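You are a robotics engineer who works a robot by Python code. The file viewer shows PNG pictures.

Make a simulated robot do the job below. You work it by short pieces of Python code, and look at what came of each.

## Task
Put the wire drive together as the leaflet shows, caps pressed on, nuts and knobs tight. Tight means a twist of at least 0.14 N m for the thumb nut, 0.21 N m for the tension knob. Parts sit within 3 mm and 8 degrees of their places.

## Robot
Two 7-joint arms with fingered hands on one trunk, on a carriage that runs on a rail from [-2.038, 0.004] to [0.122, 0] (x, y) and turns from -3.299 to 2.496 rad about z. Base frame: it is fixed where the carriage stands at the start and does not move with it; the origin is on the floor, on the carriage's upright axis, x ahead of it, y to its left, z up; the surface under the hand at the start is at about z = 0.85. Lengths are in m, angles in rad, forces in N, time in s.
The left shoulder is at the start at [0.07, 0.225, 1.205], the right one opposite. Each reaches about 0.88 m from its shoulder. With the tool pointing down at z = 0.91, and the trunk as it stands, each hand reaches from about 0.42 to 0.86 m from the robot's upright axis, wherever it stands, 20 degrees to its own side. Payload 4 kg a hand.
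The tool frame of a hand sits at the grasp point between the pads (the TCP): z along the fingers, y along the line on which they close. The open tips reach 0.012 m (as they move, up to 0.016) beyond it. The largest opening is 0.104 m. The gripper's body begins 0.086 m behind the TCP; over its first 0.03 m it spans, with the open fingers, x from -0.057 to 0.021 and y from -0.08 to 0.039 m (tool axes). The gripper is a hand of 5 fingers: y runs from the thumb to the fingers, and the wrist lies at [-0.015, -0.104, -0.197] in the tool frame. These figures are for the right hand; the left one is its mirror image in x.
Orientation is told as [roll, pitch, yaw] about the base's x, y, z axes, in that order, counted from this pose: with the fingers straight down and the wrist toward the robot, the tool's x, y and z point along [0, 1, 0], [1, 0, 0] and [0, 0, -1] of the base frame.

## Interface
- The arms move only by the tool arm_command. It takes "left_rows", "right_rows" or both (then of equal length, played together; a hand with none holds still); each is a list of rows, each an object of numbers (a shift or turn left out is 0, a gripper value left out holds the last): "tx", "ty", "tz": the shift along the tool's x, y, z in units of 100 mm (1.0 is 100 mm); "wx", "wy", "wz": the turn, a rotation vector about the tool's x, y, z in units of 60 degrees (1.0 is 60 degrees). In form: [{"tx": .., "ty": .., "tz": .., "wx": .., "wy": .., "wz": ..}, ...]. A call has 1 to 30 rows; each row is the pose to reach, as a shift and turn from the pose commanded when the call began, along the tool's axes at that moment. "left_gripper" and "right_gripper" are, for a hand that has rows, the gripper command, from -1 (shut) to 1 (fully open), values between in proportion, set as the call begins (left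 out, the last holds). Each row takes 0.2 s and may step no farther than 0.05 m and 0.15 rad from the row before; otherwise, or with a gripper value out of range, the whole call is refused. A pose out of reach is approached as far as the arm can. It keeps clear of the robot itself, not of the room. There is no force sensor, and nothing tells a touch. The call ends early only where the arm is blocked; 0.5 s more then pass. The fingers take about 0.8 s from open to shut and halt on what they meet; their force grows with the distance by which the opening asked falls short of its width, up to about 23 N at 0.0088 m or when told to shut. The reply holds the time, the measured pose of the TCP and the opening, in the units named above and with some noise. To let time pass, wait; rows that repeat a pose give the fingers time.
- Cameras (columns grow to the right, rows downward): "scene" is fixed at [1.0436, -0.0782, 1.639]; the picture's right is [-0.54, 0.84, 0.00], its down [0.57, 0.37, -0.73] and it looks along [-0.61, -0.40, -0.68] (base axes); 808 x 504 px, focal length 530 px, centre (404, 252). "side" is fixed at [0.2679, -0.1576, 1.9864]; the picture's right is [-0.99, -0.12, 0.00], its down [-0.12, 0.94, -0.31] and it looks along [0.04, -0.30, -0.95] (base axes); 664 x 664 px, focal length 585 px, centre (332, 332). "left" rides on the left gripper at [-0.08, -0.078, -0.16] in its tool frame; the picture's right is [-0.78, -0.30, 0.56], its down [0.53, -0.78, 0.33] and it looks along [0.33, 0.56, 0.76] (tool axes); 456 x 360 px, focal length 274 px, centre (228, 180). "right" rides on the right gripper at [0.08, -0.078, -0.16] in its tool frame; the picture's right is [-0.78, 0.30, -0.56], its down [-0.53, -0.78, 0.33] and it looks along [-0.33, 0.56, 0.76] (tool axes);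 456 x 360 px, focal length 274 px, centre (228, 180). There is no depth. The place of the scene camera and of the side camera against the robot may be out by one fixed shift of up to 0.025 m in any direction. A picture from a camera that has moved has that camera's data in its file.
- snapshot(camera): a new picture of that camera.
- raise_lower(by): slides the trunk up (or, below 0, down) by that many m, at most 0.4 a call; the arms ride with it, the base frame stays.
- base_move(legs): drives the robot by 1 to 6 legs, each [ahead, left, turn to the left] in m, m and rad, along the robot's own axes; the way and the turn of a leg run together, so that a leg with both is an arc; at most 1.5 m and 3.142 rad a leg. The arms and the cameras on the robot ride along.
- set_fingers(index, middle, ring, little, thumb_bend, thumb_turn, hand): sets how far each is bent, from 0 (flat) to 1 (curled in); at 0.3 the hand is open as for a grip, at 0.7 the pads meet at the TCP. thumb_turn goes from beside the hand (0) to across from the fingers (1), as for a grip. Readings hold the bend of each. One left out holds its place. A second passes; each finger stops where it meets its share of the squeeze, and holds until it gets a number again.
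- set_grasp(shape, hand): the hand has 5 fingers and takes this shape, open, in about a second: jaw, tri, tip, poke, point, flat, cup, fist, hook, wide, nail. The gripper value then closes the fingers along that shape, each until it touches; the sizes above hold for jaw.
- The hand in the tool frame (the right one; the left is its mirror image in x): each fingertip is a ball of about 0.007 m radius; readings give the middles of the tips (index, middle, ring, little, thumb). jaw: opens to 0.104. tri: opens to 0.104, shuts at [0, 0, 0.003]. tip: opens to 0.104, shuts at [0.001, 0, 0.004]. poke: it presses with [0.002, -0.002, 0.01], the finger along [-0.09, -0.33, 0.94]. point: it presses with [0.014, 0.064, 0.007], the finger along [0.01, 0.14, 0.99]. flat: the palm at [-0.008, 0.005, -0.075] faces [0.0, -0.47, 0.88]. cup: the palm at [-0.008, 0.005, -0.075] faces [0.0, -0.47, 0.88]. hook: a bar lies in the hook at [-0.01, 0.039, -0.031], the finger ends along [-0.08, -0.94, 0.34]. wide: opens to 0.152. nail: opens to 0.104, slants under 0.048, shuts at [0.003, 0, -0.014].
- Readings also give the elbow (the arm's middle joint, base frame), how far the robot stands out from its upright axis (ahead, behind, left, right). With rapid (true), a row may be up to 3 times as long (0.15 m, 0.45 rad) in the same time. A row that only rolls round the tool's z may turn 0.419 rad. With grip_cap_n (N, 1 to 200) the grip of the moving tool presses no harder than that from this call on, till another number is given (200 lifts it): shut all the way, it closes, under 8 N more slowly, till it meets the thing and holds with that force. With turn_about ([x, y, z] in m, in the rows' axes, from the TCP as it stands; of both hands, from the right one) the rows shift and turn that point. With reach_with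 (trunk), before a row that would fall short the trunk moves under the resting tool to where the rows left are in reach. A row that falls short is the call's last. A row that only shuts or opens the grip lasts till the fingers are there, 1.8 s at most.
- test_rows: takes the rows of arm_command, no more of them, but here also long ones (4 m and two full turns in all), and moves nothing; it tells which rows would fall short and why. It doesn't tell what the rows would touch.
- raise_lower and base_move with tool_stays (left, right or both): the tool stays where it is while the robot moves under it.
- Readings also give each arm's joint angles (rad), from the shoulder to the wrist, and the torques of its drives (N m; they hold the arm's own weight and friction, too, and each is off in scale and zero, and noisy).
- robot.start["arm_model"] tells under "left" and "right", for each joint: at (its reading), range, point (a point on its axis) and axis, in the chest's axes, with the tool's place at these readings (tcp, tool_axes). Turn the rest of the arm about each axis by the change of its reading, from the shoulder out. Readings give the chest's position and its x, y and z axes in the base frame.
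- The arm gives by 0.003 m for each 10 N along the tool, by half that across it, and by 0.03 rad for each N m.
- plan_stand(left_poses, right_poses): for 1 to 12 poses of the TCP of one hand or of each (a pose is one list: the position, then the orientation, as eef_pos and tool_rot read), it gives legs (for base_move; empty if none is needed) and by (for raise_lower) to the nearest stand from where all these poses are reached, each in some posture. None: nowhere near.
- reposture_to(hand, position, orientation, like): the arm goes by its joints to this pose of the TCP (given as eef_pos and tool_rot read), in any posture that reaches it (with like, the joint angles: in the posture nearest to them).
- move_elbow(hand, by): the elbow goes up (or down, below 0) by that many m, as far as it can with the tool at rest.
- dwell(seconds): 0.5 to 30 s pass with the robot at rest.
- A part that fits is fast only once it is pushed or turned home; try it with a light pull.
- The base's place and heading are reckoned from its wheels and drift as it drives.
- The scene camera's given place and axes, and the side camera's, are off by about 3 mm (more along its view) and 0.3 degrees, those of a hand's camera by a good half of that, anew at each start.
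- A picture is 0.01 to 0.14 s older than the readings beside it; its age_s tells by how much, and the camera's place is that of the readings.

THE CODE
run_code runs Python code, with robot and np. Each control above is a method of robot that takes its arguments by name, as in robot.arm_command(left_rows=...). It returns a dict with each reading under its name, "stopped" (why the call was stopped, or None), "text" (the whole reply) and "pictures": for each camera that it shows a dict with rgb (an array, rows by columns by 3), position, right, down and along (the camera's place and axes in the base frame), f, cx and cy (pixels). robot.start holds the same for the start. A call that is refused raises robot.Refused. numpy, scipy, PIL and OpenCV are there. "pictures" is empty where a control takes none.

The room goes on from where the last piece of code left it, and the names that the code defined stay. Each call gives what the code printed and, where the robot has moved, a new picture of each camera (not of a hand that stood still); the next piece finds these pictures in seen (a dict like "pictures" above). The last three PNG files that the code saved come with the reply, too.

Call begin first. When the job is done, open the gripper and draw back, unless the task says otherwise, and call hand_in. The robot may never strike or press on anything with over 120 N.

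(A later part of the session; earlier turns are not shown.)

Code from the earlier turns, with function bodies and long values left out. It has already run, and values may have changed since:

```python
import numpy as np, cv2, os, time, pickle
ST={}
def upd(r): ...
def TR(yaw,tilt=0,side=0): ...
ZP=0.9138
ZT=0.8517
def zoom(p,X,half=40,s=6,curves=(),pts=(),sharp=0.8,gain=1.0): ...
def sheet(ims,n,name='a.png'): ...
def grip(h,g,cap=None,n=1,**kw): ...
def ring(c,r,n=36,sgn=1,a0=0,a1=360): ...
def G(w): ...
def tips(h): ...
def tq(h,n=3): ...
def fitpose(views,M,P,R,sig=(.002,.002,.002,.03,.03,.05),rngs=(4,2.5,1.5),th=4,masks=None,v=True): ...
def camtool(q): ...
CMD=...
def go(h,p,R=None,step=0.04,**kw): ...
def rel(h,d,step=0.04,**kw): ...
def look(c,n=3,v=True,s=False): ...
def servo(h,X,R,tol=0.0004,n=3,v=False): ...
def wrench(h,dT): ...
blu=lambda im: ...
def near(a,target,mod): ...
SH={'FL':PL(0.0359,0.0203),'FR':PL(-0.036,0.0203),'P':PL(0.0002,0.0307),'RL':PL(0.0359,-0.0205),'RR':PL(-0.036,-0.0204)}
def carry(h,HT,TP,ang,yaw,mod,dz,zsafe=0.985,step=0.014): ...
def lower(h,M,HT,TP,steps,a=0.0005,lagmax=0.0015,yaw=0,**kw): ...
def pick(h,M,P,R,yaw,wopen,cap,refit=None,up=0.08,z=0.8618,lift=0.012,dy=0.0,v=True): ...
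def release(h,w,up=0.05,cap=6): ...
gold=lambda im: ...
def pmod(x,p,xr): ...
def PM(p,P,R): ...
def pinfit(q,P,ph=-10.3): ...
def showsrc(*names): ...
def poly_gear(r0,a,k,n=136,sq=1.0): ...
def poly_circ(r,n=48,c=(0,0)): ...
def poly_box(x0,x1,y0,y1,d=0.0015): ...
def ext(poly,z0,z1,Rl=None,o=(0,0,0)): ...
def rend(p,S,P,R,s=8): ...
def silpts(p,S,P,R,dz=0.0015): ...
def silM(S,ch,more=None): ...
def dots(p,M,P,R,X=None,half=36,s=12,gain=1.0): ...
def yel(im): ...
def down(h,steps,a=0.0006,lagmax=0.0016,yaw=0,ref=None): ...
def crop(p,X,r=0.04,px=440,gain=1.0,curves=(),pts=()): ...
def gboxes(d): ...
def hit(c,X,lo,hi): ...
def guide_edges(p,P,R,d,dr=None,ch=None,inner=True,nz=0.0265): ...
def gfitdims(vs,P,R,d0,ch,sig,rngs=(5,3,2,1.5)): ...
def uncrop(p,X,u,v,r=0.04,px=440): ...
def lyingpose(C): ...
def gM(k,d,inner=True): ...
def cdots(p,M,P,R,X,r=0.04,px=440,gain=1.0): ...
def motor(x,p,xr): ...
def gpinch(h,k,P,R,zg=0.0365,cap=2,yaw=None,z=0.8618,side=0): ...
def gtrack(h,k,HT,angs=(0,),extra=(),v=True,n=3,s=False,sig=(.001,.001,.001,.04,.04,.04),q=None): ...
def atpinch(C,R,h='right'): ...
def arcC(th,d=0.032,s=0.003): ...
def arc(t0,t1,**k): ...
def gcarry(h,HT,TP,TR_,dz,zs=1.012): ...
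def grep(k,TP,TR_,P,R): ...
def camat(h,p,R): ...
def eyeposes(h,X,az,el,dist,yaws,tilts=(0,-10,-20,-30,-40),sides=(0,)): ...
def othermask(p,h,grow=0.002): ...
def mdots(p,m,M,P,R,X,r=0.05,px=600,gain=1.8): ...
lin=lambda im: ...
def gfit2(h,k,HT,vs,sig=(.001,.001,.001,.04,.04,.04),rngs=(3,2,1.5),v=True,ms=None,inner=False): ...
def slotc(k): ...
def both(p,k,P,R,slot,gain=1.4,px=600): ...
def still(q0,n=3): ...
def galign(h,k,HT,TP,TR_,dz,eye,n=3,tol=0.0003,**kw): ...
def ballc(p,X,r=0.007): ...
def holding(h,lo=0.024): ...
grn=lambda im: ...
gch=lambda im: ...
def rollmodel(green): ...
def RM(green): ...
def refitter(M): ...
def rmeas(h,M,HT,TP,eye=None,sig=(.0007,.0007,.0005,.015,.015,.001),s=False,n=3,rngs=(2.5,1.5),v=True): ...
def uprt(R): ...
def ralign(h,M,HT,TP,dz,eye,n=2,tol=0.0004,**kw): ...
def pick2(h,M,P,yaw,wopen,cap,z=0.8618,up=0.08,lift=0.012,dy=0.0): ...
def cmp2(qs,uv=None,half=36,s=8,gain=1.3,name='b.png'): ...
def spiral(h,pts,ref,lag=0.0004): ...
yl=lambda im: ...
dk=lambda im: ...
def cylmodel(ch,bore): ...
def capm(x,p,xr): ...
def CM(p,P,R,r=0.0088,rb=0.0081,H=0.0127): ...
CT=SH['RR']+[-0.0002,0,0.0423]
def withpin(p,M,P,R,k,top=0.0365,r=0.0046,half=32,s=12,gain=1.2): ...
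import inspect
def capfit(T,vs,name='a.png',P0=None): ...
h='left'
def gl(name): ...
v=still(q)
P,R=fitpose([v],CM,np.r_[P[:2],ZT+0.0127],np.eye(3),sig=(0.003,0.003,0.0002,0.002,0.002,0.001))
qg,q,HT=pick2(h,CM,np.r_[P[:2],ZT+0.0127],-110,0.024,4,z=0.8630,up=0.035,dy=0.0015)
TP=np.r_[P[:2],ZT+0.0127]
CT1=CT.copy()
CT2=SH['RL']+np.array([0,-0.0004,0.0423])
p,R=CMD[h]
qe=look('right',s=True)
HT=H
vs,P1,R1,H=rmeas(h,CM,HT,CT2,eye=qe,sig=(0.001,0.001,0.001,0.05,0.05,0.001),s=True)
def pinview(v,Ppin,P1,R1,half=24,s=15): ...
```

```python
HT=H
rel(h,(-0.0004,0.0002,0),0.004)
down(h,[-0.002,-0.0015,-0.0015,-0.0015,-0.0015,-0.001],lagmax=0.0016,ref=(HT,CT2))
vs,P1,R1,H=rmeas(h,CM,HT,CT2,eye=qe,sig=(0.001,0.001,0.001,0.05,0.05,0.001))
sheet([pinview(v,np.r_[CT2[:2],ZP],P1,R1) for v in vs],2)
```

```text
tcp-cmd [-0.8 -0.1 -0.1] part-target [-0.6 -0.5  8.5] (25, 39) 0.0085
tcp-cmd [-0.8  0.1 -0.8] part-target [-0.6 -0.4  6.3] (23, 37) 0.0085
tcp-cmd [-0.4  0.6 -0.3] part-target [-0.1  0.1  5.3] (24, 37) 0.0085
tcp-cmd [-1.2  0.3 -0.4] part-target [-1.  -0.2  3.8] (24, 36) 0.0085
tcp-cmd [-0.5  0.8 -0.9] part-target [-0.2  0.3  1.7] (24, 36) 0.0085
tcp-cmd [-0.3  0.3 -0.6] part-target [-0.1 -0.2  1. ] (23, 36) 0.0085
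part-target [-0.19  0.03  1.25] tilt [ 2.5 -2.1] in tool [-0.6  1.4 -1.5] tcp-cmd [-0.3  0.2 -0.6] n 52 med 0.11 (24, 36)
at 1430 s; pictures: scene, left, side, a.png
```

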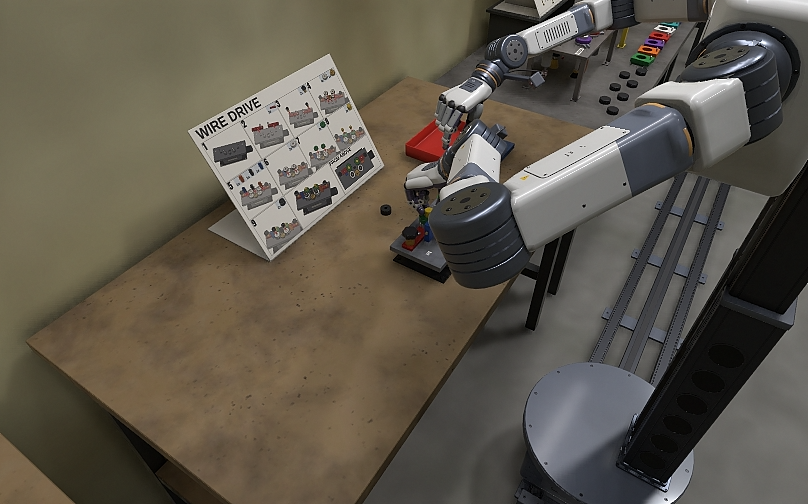

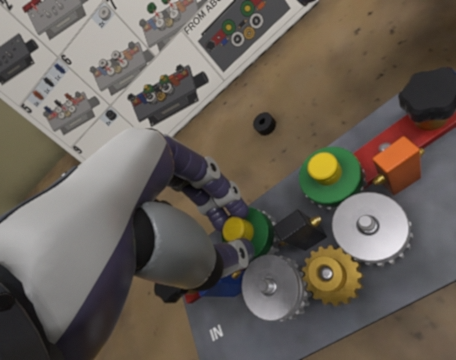

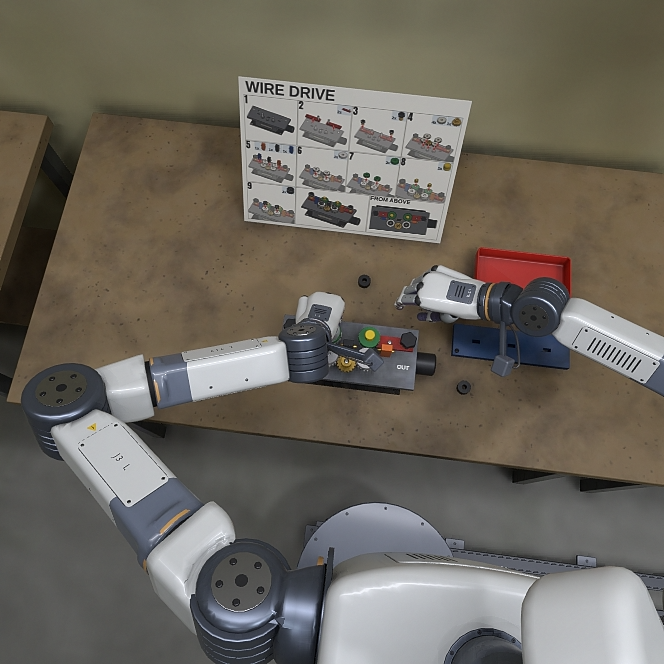

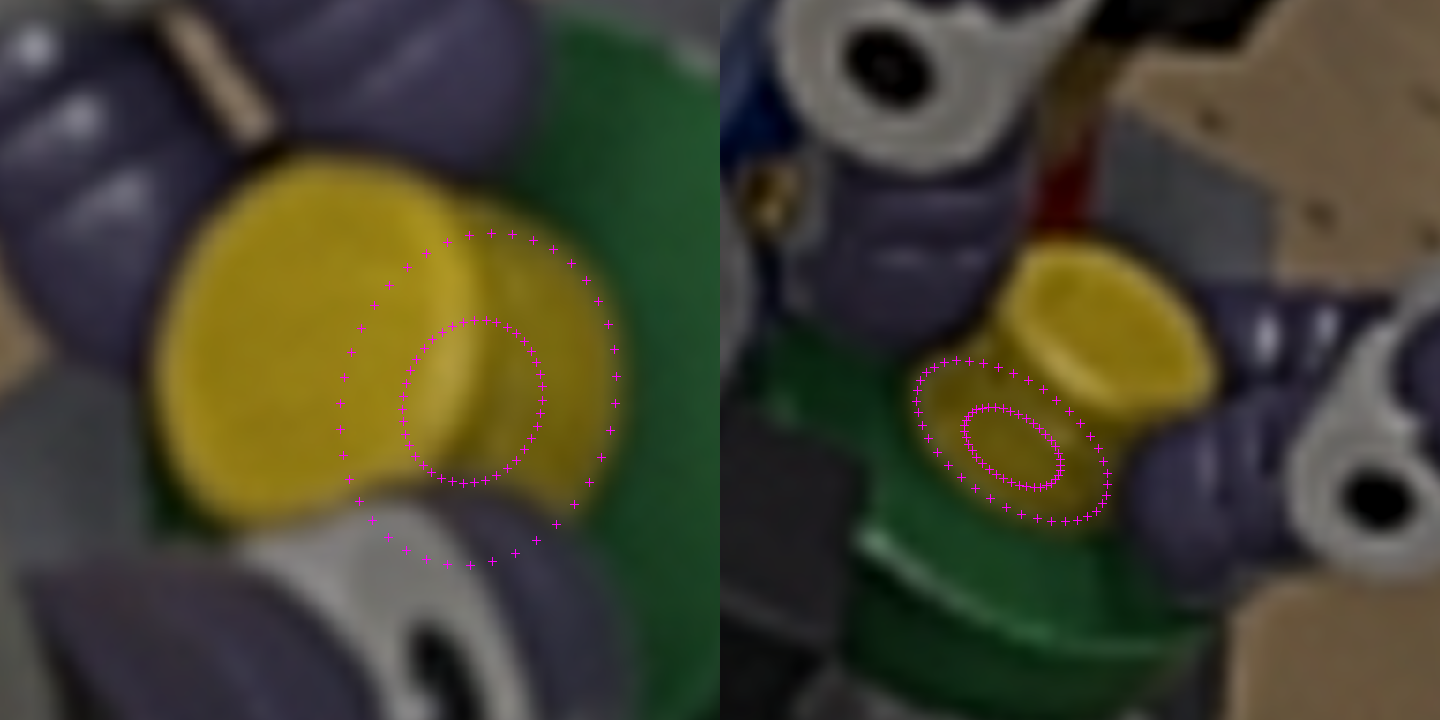

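```python
down(h,[-0.001,-0.001,-0.001,-0.001],lagmax=0.002,ref=(HT,CT2))
p,R=CMD[h]
go(h,p+[0,0,0.0015],R)
release(h,0.024,up=0.045,cap=4)
q=look(h,s=True)
vl=still(q); vr=still(qe)
P,R=capfit(CT2,[vl,vr])
P,R=capfit(CT1,[vl,vr],'b.png')
```

```text
tcp-cmd [-0.5  0.3 -0.1] part-target [-0.3 -0.2  0.5] (24, 36) 0.0085
tcp-cmd [-0.9 -0.   0.3] part-target [-0.7 -0.5 -0.1] (24, 36) 0.0085
tcp-cmd [-1.  -0.   1.5] part-target [-0.8 -0.5  0.1] (24, 36) 0.0085
tcp-cmd [-1.  -0.2  2.2] part-target [-0.8 -0.6 -0.1] (24, 37) 0.0085
look left (25, 51) TCP [ 308.6 -490.1  996.6] -cmd mm [ 0.1  0.6 -2.3] mrad [0.7 1.2 0.2] w 0.0245
cap-target [-0.29 -0.06  1.5 ] tilt [-0.7 -1.3] top over plate 43.8
cap-target [-0.61 -0.15  0.78] tilt [0.4 0.2] top over plate 43.08
at 1436 s; pictures: scene, left, side, a.png, b.png
```

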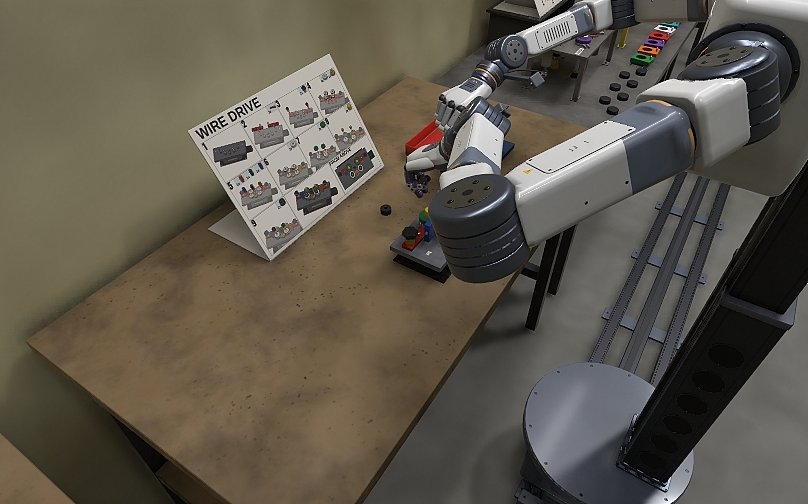

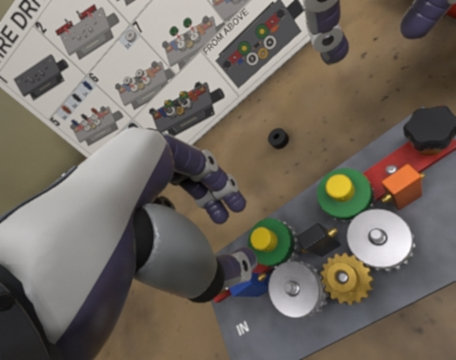

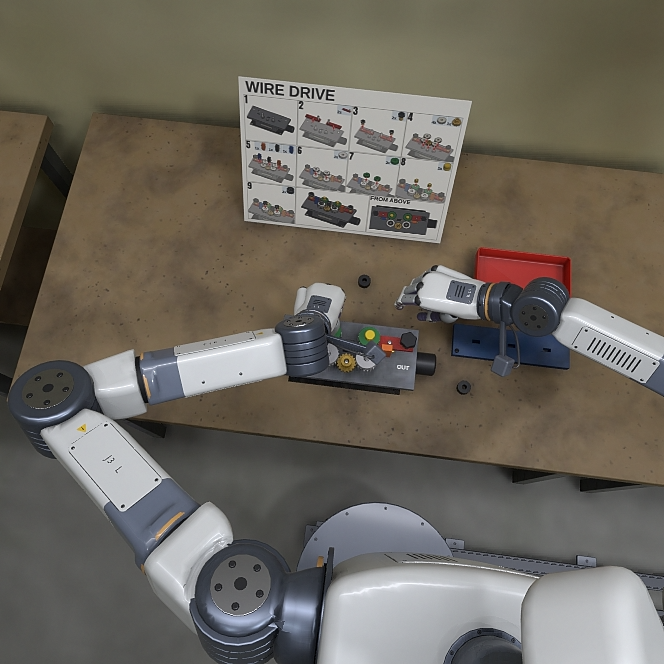

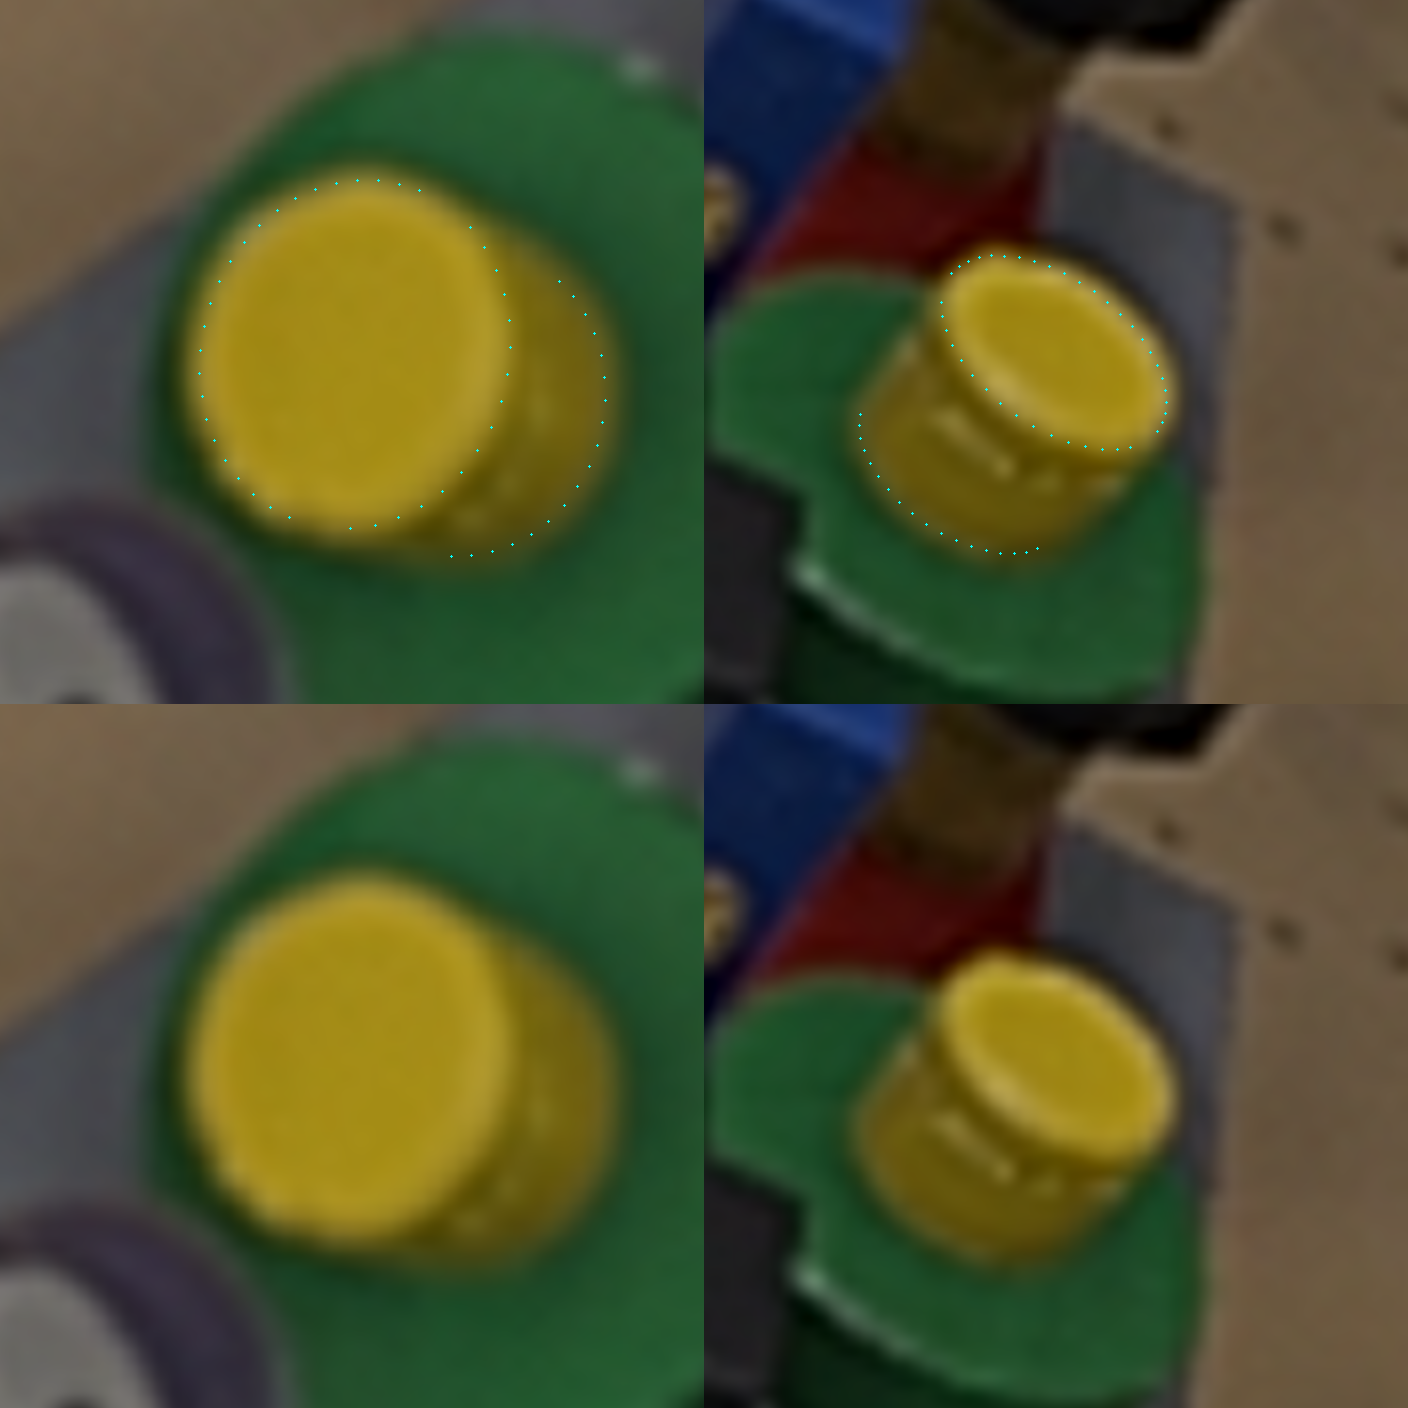

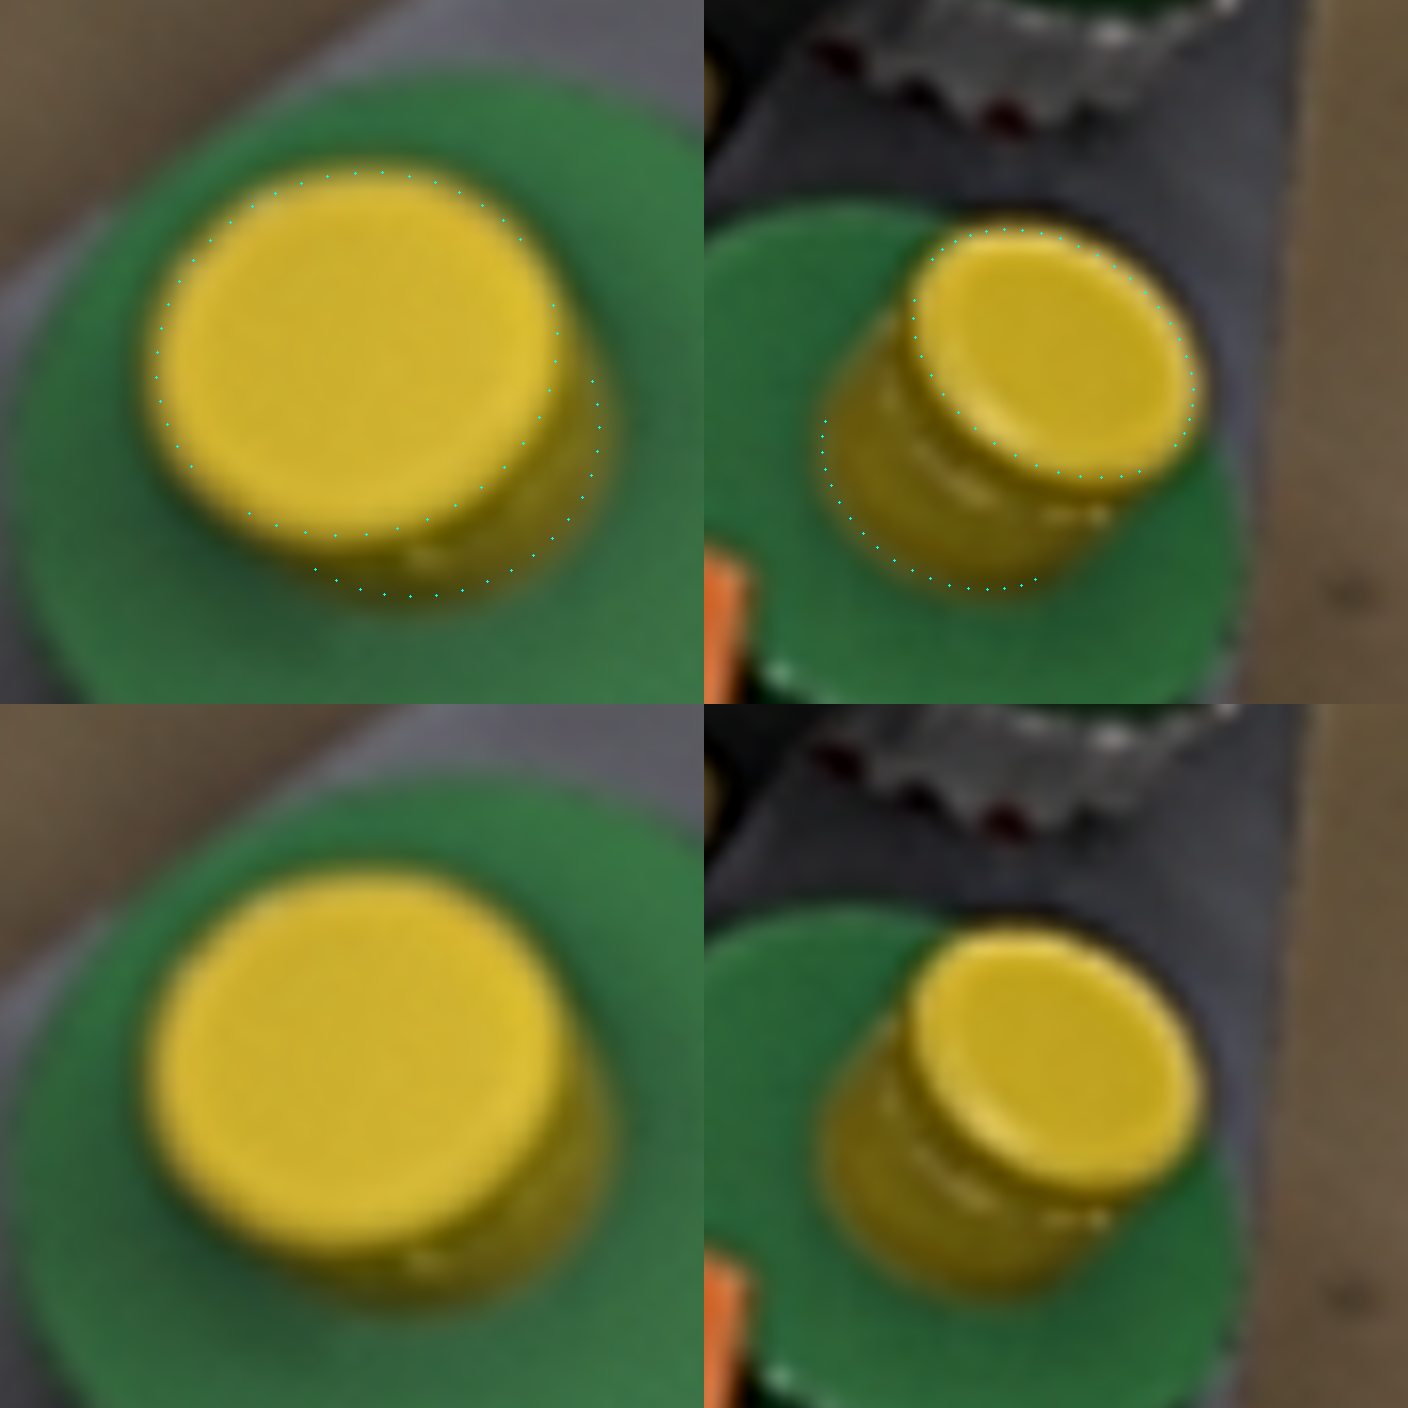

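```python
ref_r=still(qe,6)
upd(robot.set_grasp(shape='poke',hand='left'))
print(ST['left_fingertips'],ST['left_bend'],ST['left_gripper_width'])
q=look(h,s=True)
Rp=TR(-95,0)
tipT=np.array([-0.002,-0.002,0.010])
def over(T,dz): return np.r_[T[:2],ZP+0.0430+dz]-Rp@tipT
servo(h,over(CT2,0.004),Rp,v=True)
q=look(h)
vl=still(q); vr=still(qe)
sheet([zoom(v,CT2+[0,0,0.005],half=40,s=10) for v in (vl,vr)],2)
print(ST['left_fingertips'])
```

```text
[[-0.0028, 0.0057, 0.0038], [0.0092, -0.0021, -0.0417], [0.0254, -0.0071, -0.0486], [0.0385, -0.0083, -0.0568], [-0.0121, 0.0014, -0.0377]] [0.68, 0.9, 0.91, 0.93, 1.0, 0.93] 0.0
look left (27, 46) TCP [ 308.7 -490.2  996.6] -cmd mm [ 0.1 -0.  -0.1] mrad [-0.3  0.1 -0.3] w 0.0
look left (27, 46) TCP [ 308.6 -490.2  996.6] -cmd mm [-0.1 -0.  -0. ] mrad [-0.1 -0.2  0. ] w 0.0
look left (27, 41) TCP [ 309.4 -495.3  972.5] -cmd mm [-0.  -1.2  1.7] mrad [-0.4 -6.6 -3.3] w 0.0
look left (27, 41) TCP [ 308.9 -494.1  970.6] -cmd mm [-0.5  0.1 -0.2] mrad [3.1 3.9 4.7] w 0.0
look left (27, 40) TCP [ 308.9 -493.7  970.3] -cmd mm [-0.6  0.4 -0.5] mrad [ 2.2  5.5 -2.5] w 0.0
servo left left over mm [ 0.59 -0.4   0.53] (27, 40)
look left (27, 40) TCP [ 308.8 -493.7  970.3] -cmd mm [-0. -0. -0.] mrad [-0.1 -0.3  0.1] w 0.0
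[[-0.0023, -0.0002, 0.003], [0.0081, -0.0031, -0.0474], [0.0245, -0.0077, -0.054], [0.0363, -0.009, -0.0621], [-0.0058, -0.0035, -0.041]]
at 1439 s; pictures: scene, left, side, a.png
```

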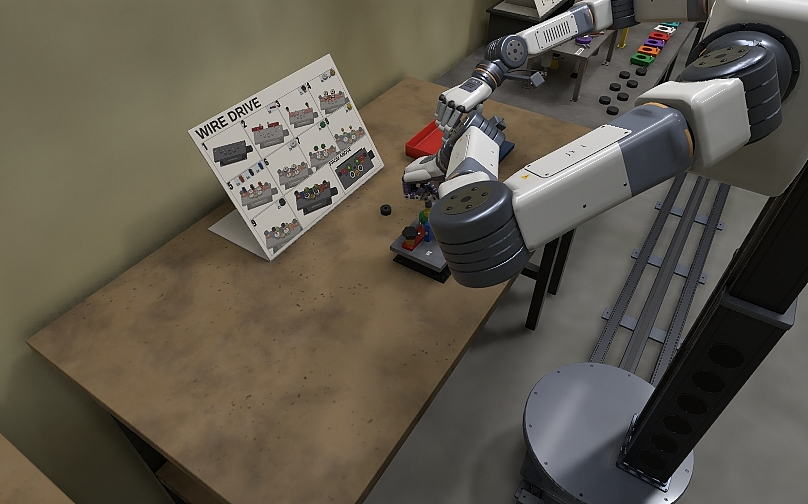

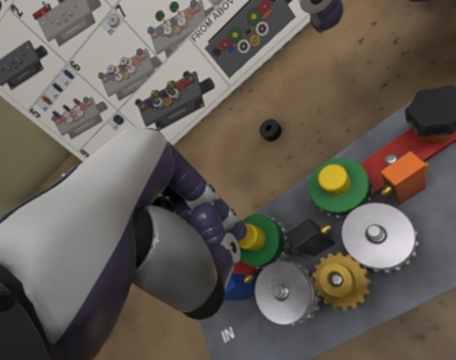

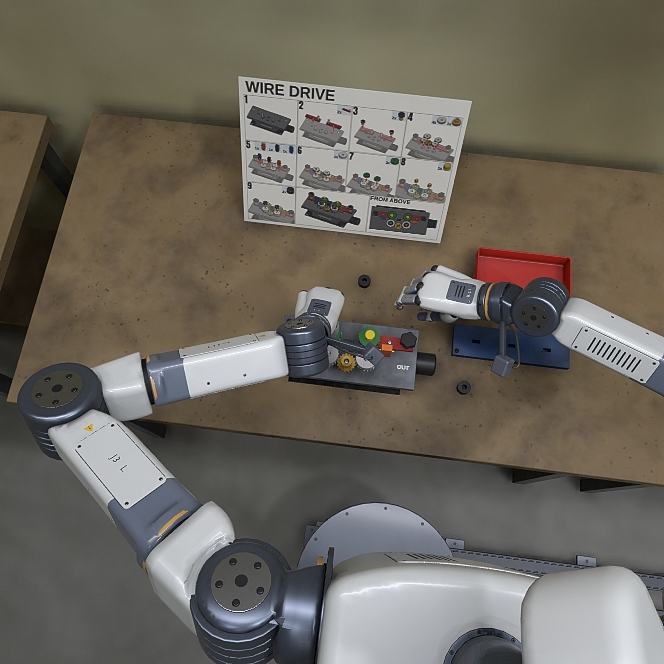

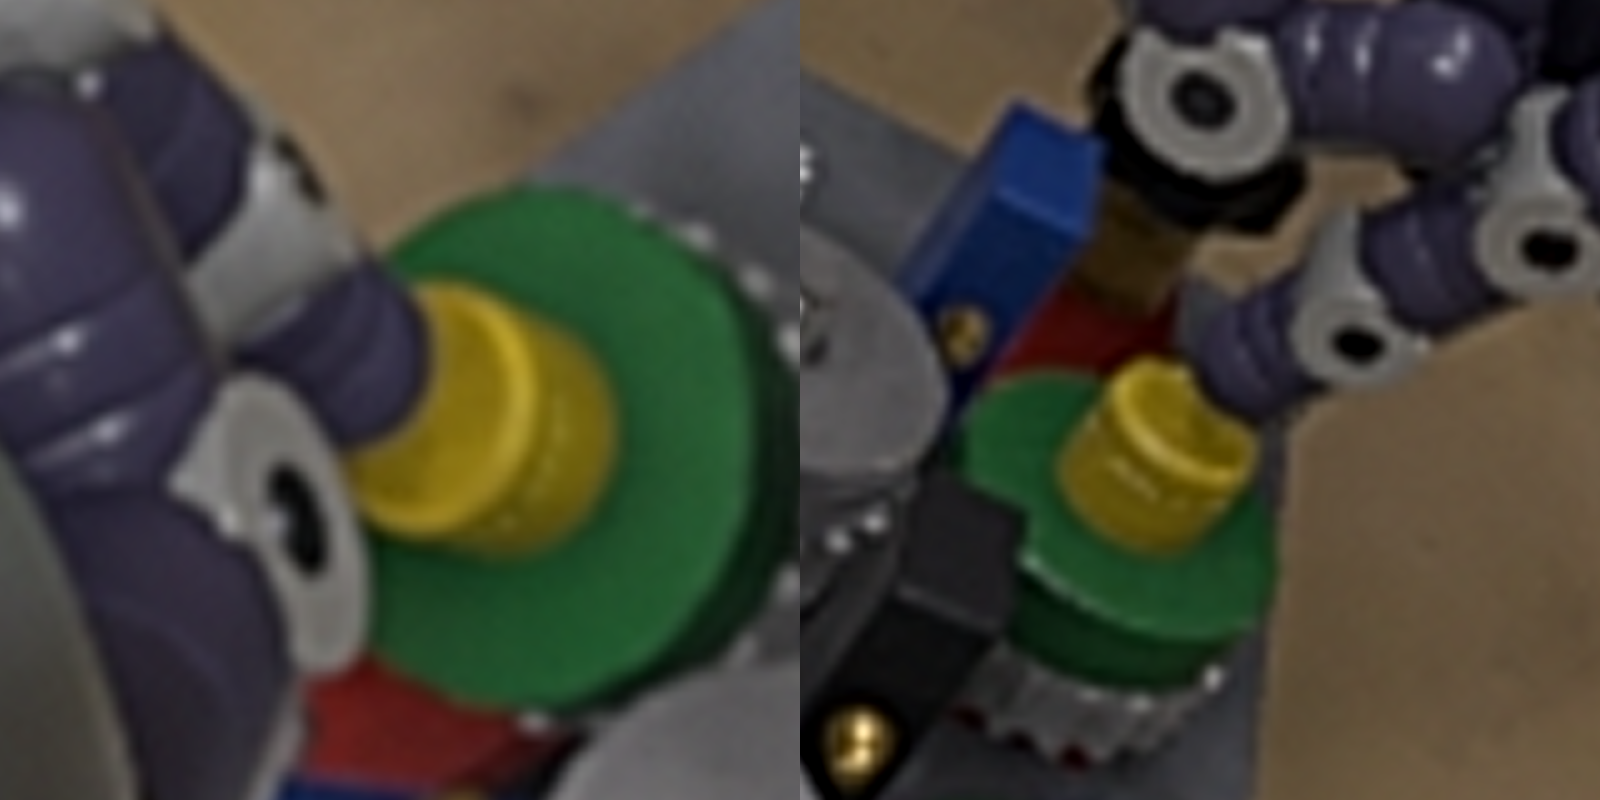

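```python
tipT=np.array([-0.0023,-0.0002,0.010])
def press(T,steps,fmax=35):
    T0=tq(h,4)
    for dz in steps:
        rel(h,(0,0,-dz),0.003)
        q=look(h,3,False); pt,Rt=camtool(q)
        t=np.array(ST[h+'_fingertips'][0]); ball=pt+Rt@t
        w=wrench(h,tq(h,3)-T0)
        lag=(pt-CMD[h][0])*1000
        print('lag',np.round(lag,1),'tip',np.round(t*1000,1),'ball-top',np.round((ball-[T[0],T[1],ZP+0.007])*1000,1),'w',np.round(w,2) if not isinstance(w,tuple) else [np.round(x,2) for x in w],ST['stopped'])
        if lag[2]>fmax*0.3 or ST['stopped']: break
rel(h,(-0.0004,0.002,0),0.003)
press(CT2,[0.002,0.002,0.0015,0.0015,0.0015,0.0015])
vr=still(qe)
sheet([zoom(v,CT2+[0,0,0.005],half=30,s=13) for v in (ref_r,vr)],2)
```

```text
lag [0.2 0.2 0.9] tip [-2.3 -0.2  3. ] ball-top [-1.2  0.8 45.4] w [array([0.42, 0.62, 1.33]), array([-0.  ,  0.  ,  0.05])] None
lag [0.2 0.2 1.1] tip [-2.3 -0.2  3. ] ball-top [-1.3  0.8 43.6] w [array([0.2 , 0.23, 0.44]), array([-0.  ,  0.  ,  0.02])] None
lag [-0.4  0.2  2.9] tip [-2.2 -0.3  3.5] ball-top [-1.8  0.9 43.3] w [array([-0.04,  0.41, -3.28]), array([-0.  ,  0.  , -0.04])] None
lag [-0.3 -0.   4.2] tip [-1.9  0.1  3.5] ball-top [-1.4  0.3 43.2] w [array([ 0.09, -1.42, -6.13]), array([-0.01,  0.  ,  0.03])] None
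off by [ 0.0013 -0.0015 -0.0054] [0.0031 0.0044 0.0015]
lag [-0.4  0.5  5.7] tip [-1.9  0.1  3.5] ball-top [-1.5  0.8 43.2] w [array([-1.37, -1.4 , -9.49]), array([-0.01,  0.01,  0.07])] None
off by [ 0.0014 -0.001  -0.0068] [0.0069 0.0011 0.0005]
lag [-0.5  0.   7.1] tip [-1.9  0.1  3.5] ball-top [-1.5  0.3 43.1] w [array([ -0.98,  -1.95, -11.82]), array([-0.  ,  0.  ,  0.03])] None
at 1454 s; pictures: scene, side, a.png
```

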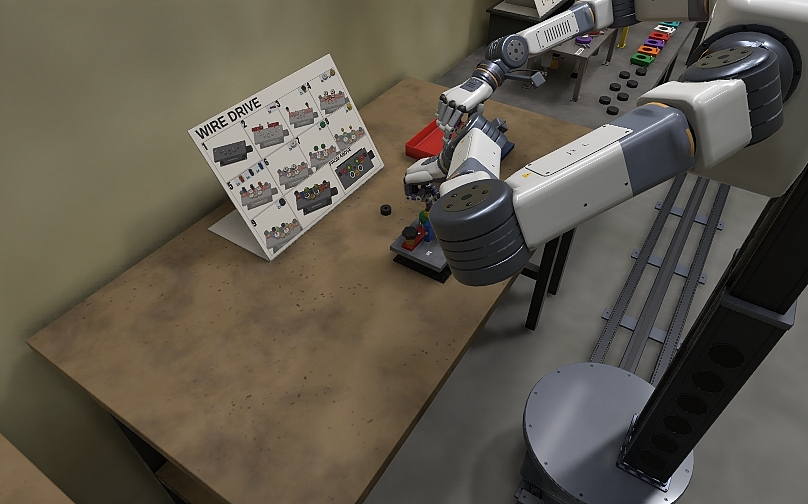

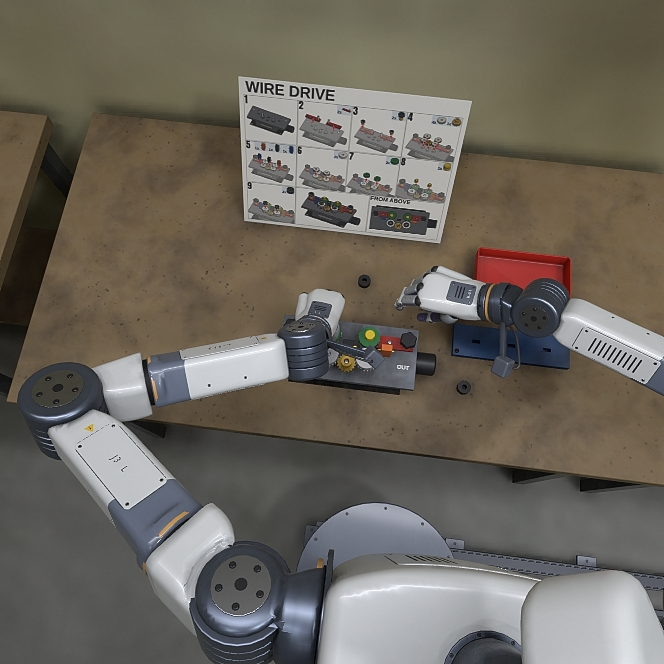

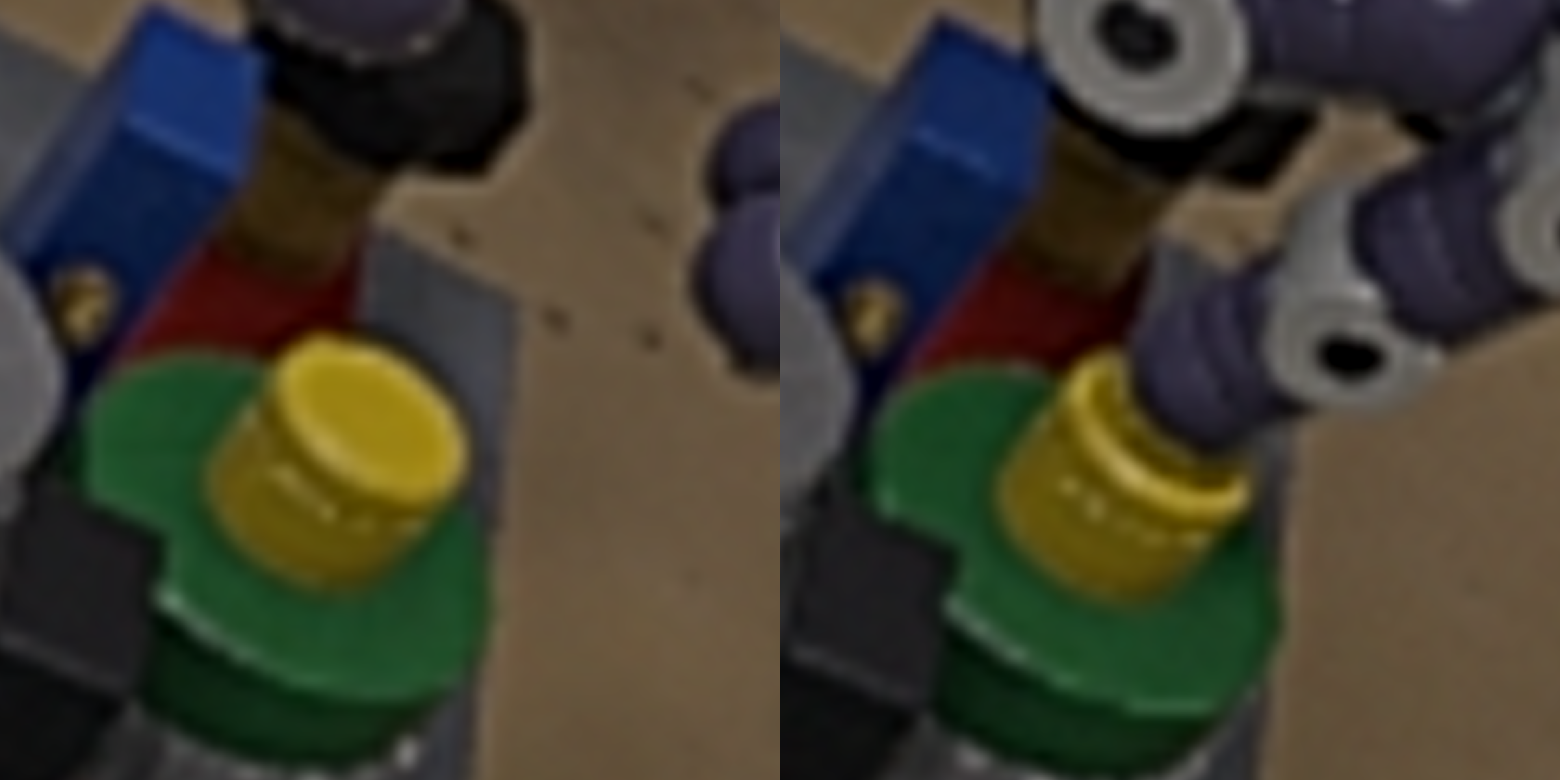

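```python
press(CT2,[0.0015,0.0015,0.0015,0.0015],fmax=42)
vr2=still(qe)
rel(h,(0,0,0.03),0.005)
vr3=still(qe,6)
sheet([zoom(v,CT2+[0,0,0.0],half=24,s=12) for v in (ref_r,vr2,vr3)],3)
q=look(h,s=True)
P,R=capfit(CT2,[still(q),vr3],'b.png')
```

```text
off by [ 0.0004  0.0004 -0.0097] [0.0078 0.001  0.0005]
lag [-0.5 -0.2  8.6] tip [-2.4  1.   1.6] ball-top [-2.1 -0.8 45. ] w [array([ 0.56,  3.77, -1.74]), array([ 0.  , -0.01, -0.02])] None
off by [-0.0007  0.0047 -0.01  ] [ 0.0148  0.0004 -0.0016]
lag [-0.3 -3.7  8.8] tip [-3.1 -4.   1.4] ball-top [-2.2  0.8 43.9] w [array([1.5 , 4.  , 7.19]), array([ 0.  , -0.01, -0.  ])] None
lag [-0.6  1.5  3. ] tip [ -4.2 -10.3  -1.5] ball-top [-3.  12.4 39.5] w [array([ 1.82, -0.68,  7.52]), array([0.01, 0.01, 0.03])] None
off by [ 0.0017 -0.0029 -0.005 ] [0.0001 0.0037 0.0035]
lag [-0.9  2.5  4.7] tip [-4.5 -9.6 -2.5] ball-top [-3.6 12.7 40.7] w [array([ 1.88, -0.45,  4.86]), array([-0.  , -0.01, -0.07])] None
look left (26, 43) TCP [ 308.3 -491.2  984.4] -cmd mm [-0.1  0.5  0.2] mrad [ 0.2 -7.  -1.2] w 0.0
cap-target [-0.45 -0.2   1.34] tilt [-0.3 -1.5] top over plate 43.64
at 1466 s; pictures: scene, left, side, a.png, b.png
```

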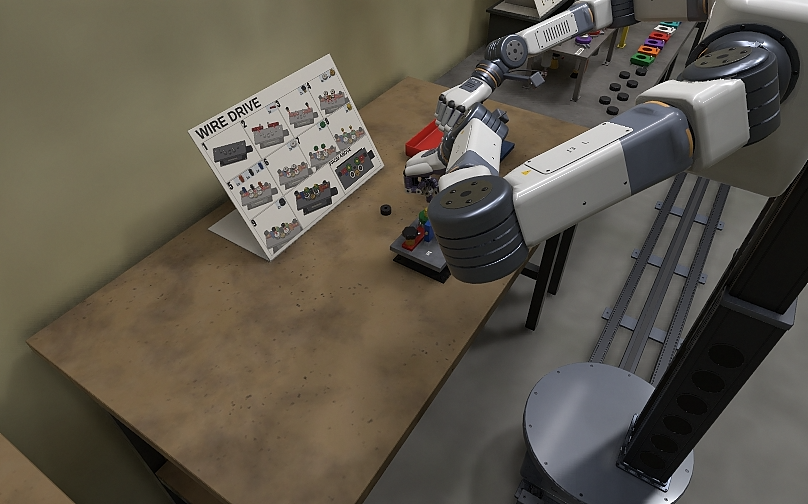

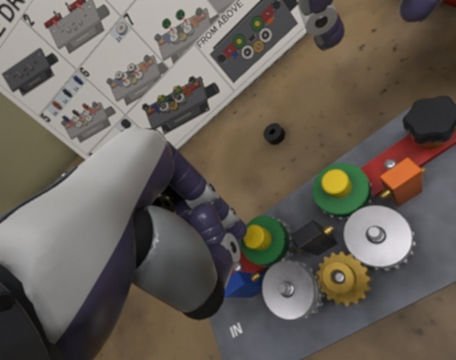

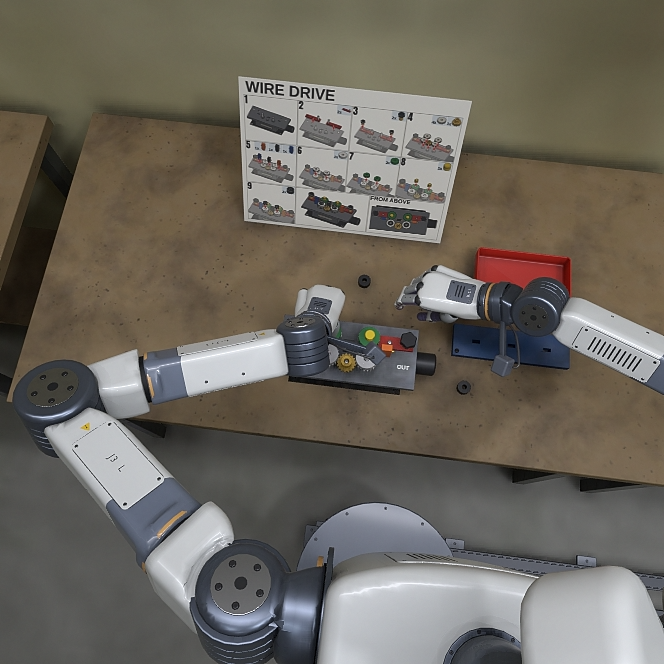

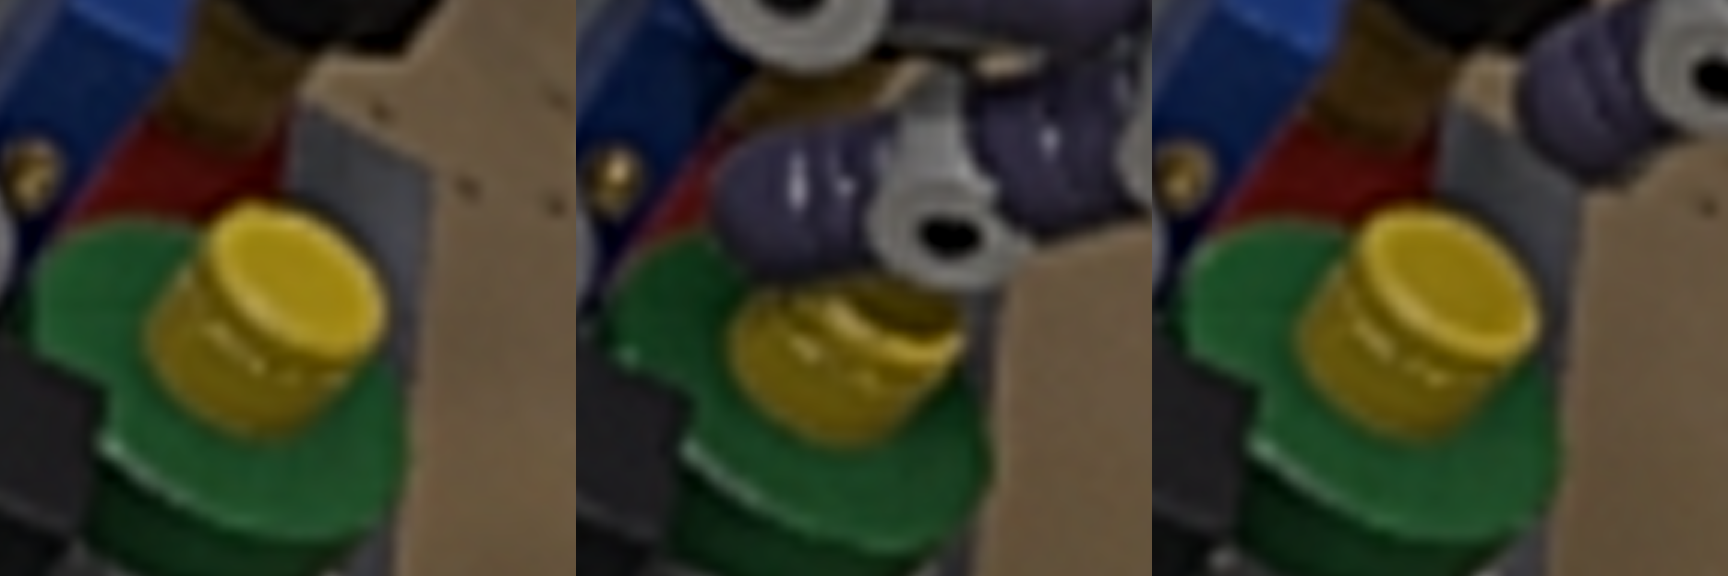

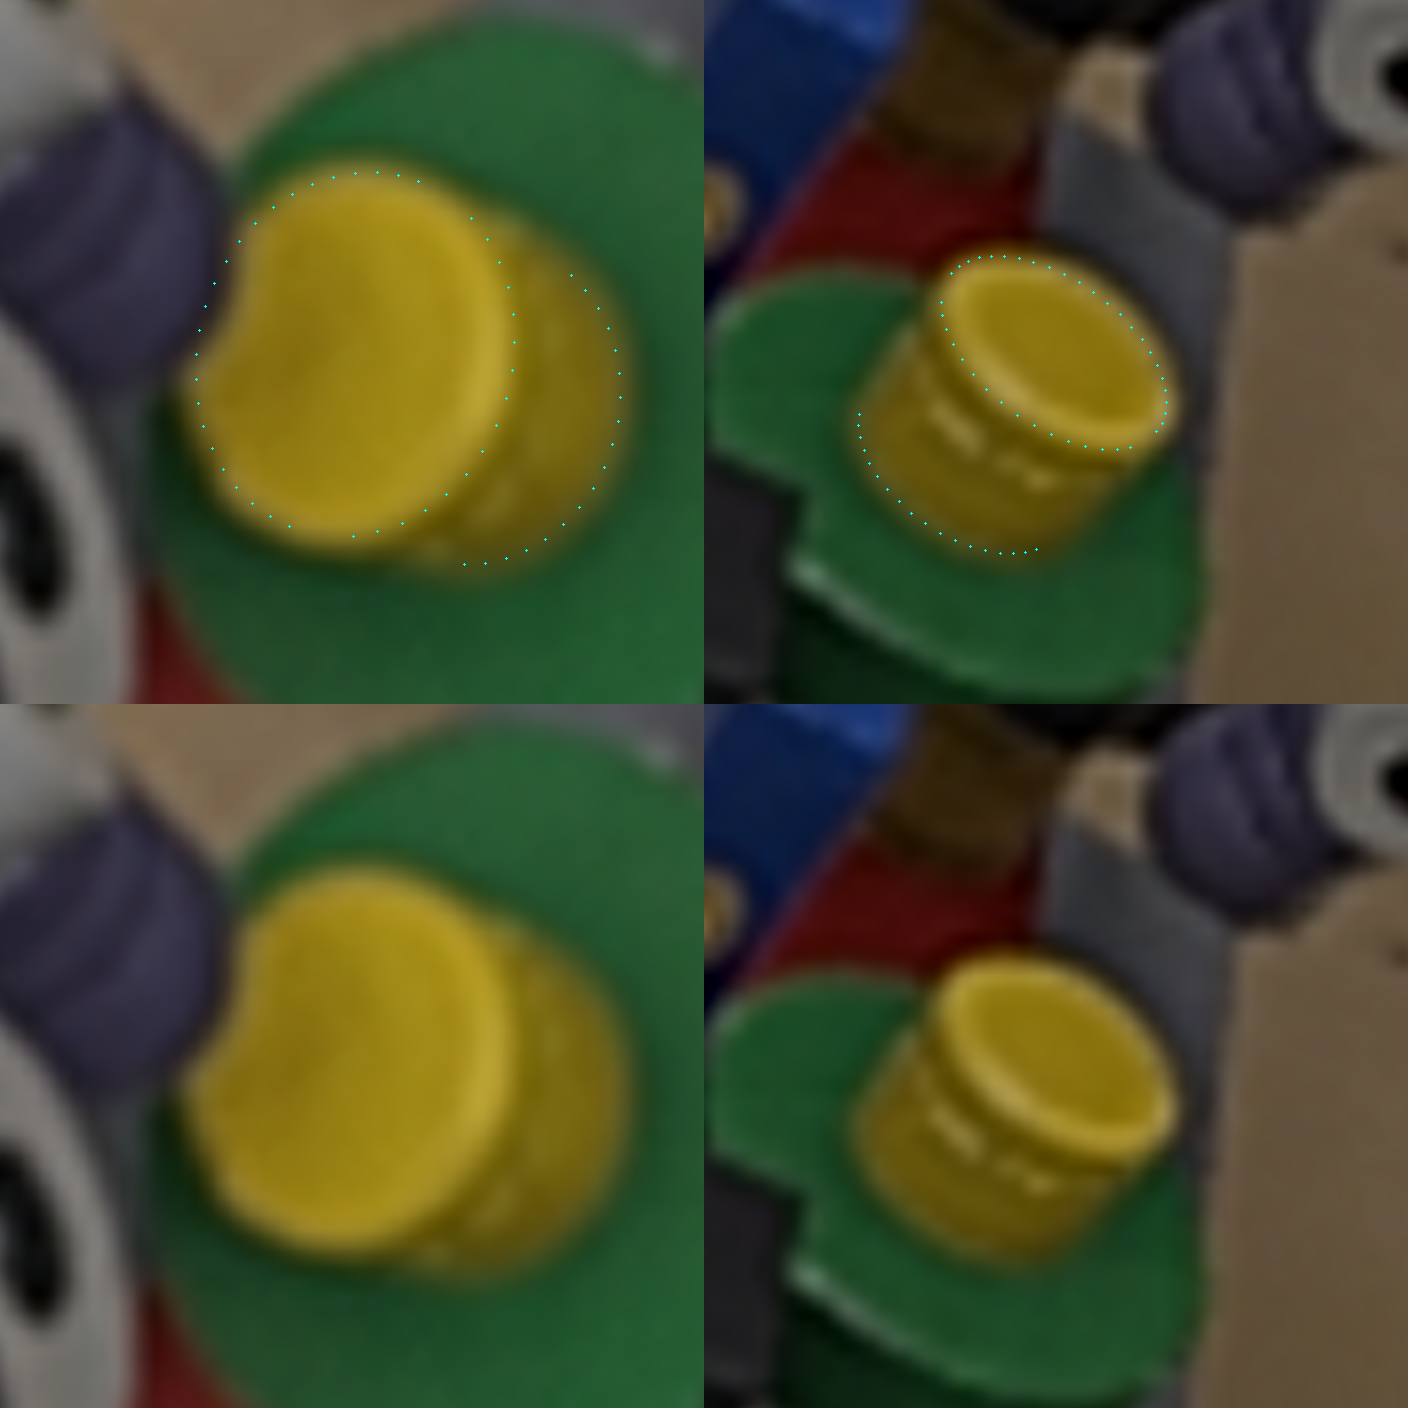

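```python
rel(h,(0,0,0.02),0.01)
upd(robot.set_grasp(shape='tri',hand='left'))
grip(h,G(0.026),n=3)
q=look(h,s=True)
def pulltest(h,T,yaw,ztcp,M,cap=5,steps=(0.001,0.001,0.001,0.001),dy=0.0015,w=0.026):
    Rg=TR(yaw,0)
    X=np.r_[T[:2],ztcp]-Rg@np.array([0,dy,0])
    servo(h,X+[0,0,0.02],Rg,n=2)
    servo(h,X,Rg,n=2)
    q=look(h,s=True)
    grip(h,-1,cap=cap,n=6)
    print('w',ST[h+'_gripper_width'],tips(h))
    T0=tq(h,4); v0=still(qe,4)
    for dz in steps:
        rel(h,(0,0,dz),0.003)
        q=look(h,3,False); pt,Rt=camtool(q)
        w=wrench(h,tq(h,3)-T0)
        print('lag',np.round((pt-CMD[h][0])*1000,1),'tcp z',round((pt[2]-X[2])*1000,1),'F',np.round(w[0],1),ST[h+'_gripper_width'])
    v1=still(qe,4)
    sheet([zoom(v,T,half=24,s=16) for v in (v0,v1)],2)
    return v0,v1
v0,v1=pulltest(h,CT2,-95,ZP+0.042,CM)
```

```text
look left (26, 51) TCP [ 308.6 -491.2 1005.6] -cmd mm [0.3 0.1 1.1] mrad [-0.1 -0.3 -0.5] w 0.0253
servo left left over mm [-0.41  0.41 -0.2 ] (27, 46)
servo left left over mm [-0.1  -0.22  0.66] (24, 37)
look left (24, 37) TCP [ 307.9 -490.2  955.2] -cmd mm [-0.  0.  0.] mrad [ 0.  -0.1  0.1] w 0.0253
w 0.0103 [[-9.1, 12.0, 3.7], [8.7, 12.3, 3.3], [25.6, -5.5, -63.0], [37.4, -7.1, -68.8], [0.1, -13.7, 2.5]]
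lag [-0.  -0.5 -1. ] tcp z -0.6 F [0.3 1.  1.4] 0.0108
lag [ 0.3 -0.1 -1.6] tcp z -0.2 F [0.6 1.3 2.2] 0.0109
lag [ 0.3 -0.1 -2.5] tcp z -0.1 F [-0.7 -0.4  3.5] 0.0109
lag [ 0.1 -0.  -1.8] tcp z 1.6 F [0.5 0.5 4.6] 0.0109
at 1485 s; pictures: scene, left, side, a.png
```

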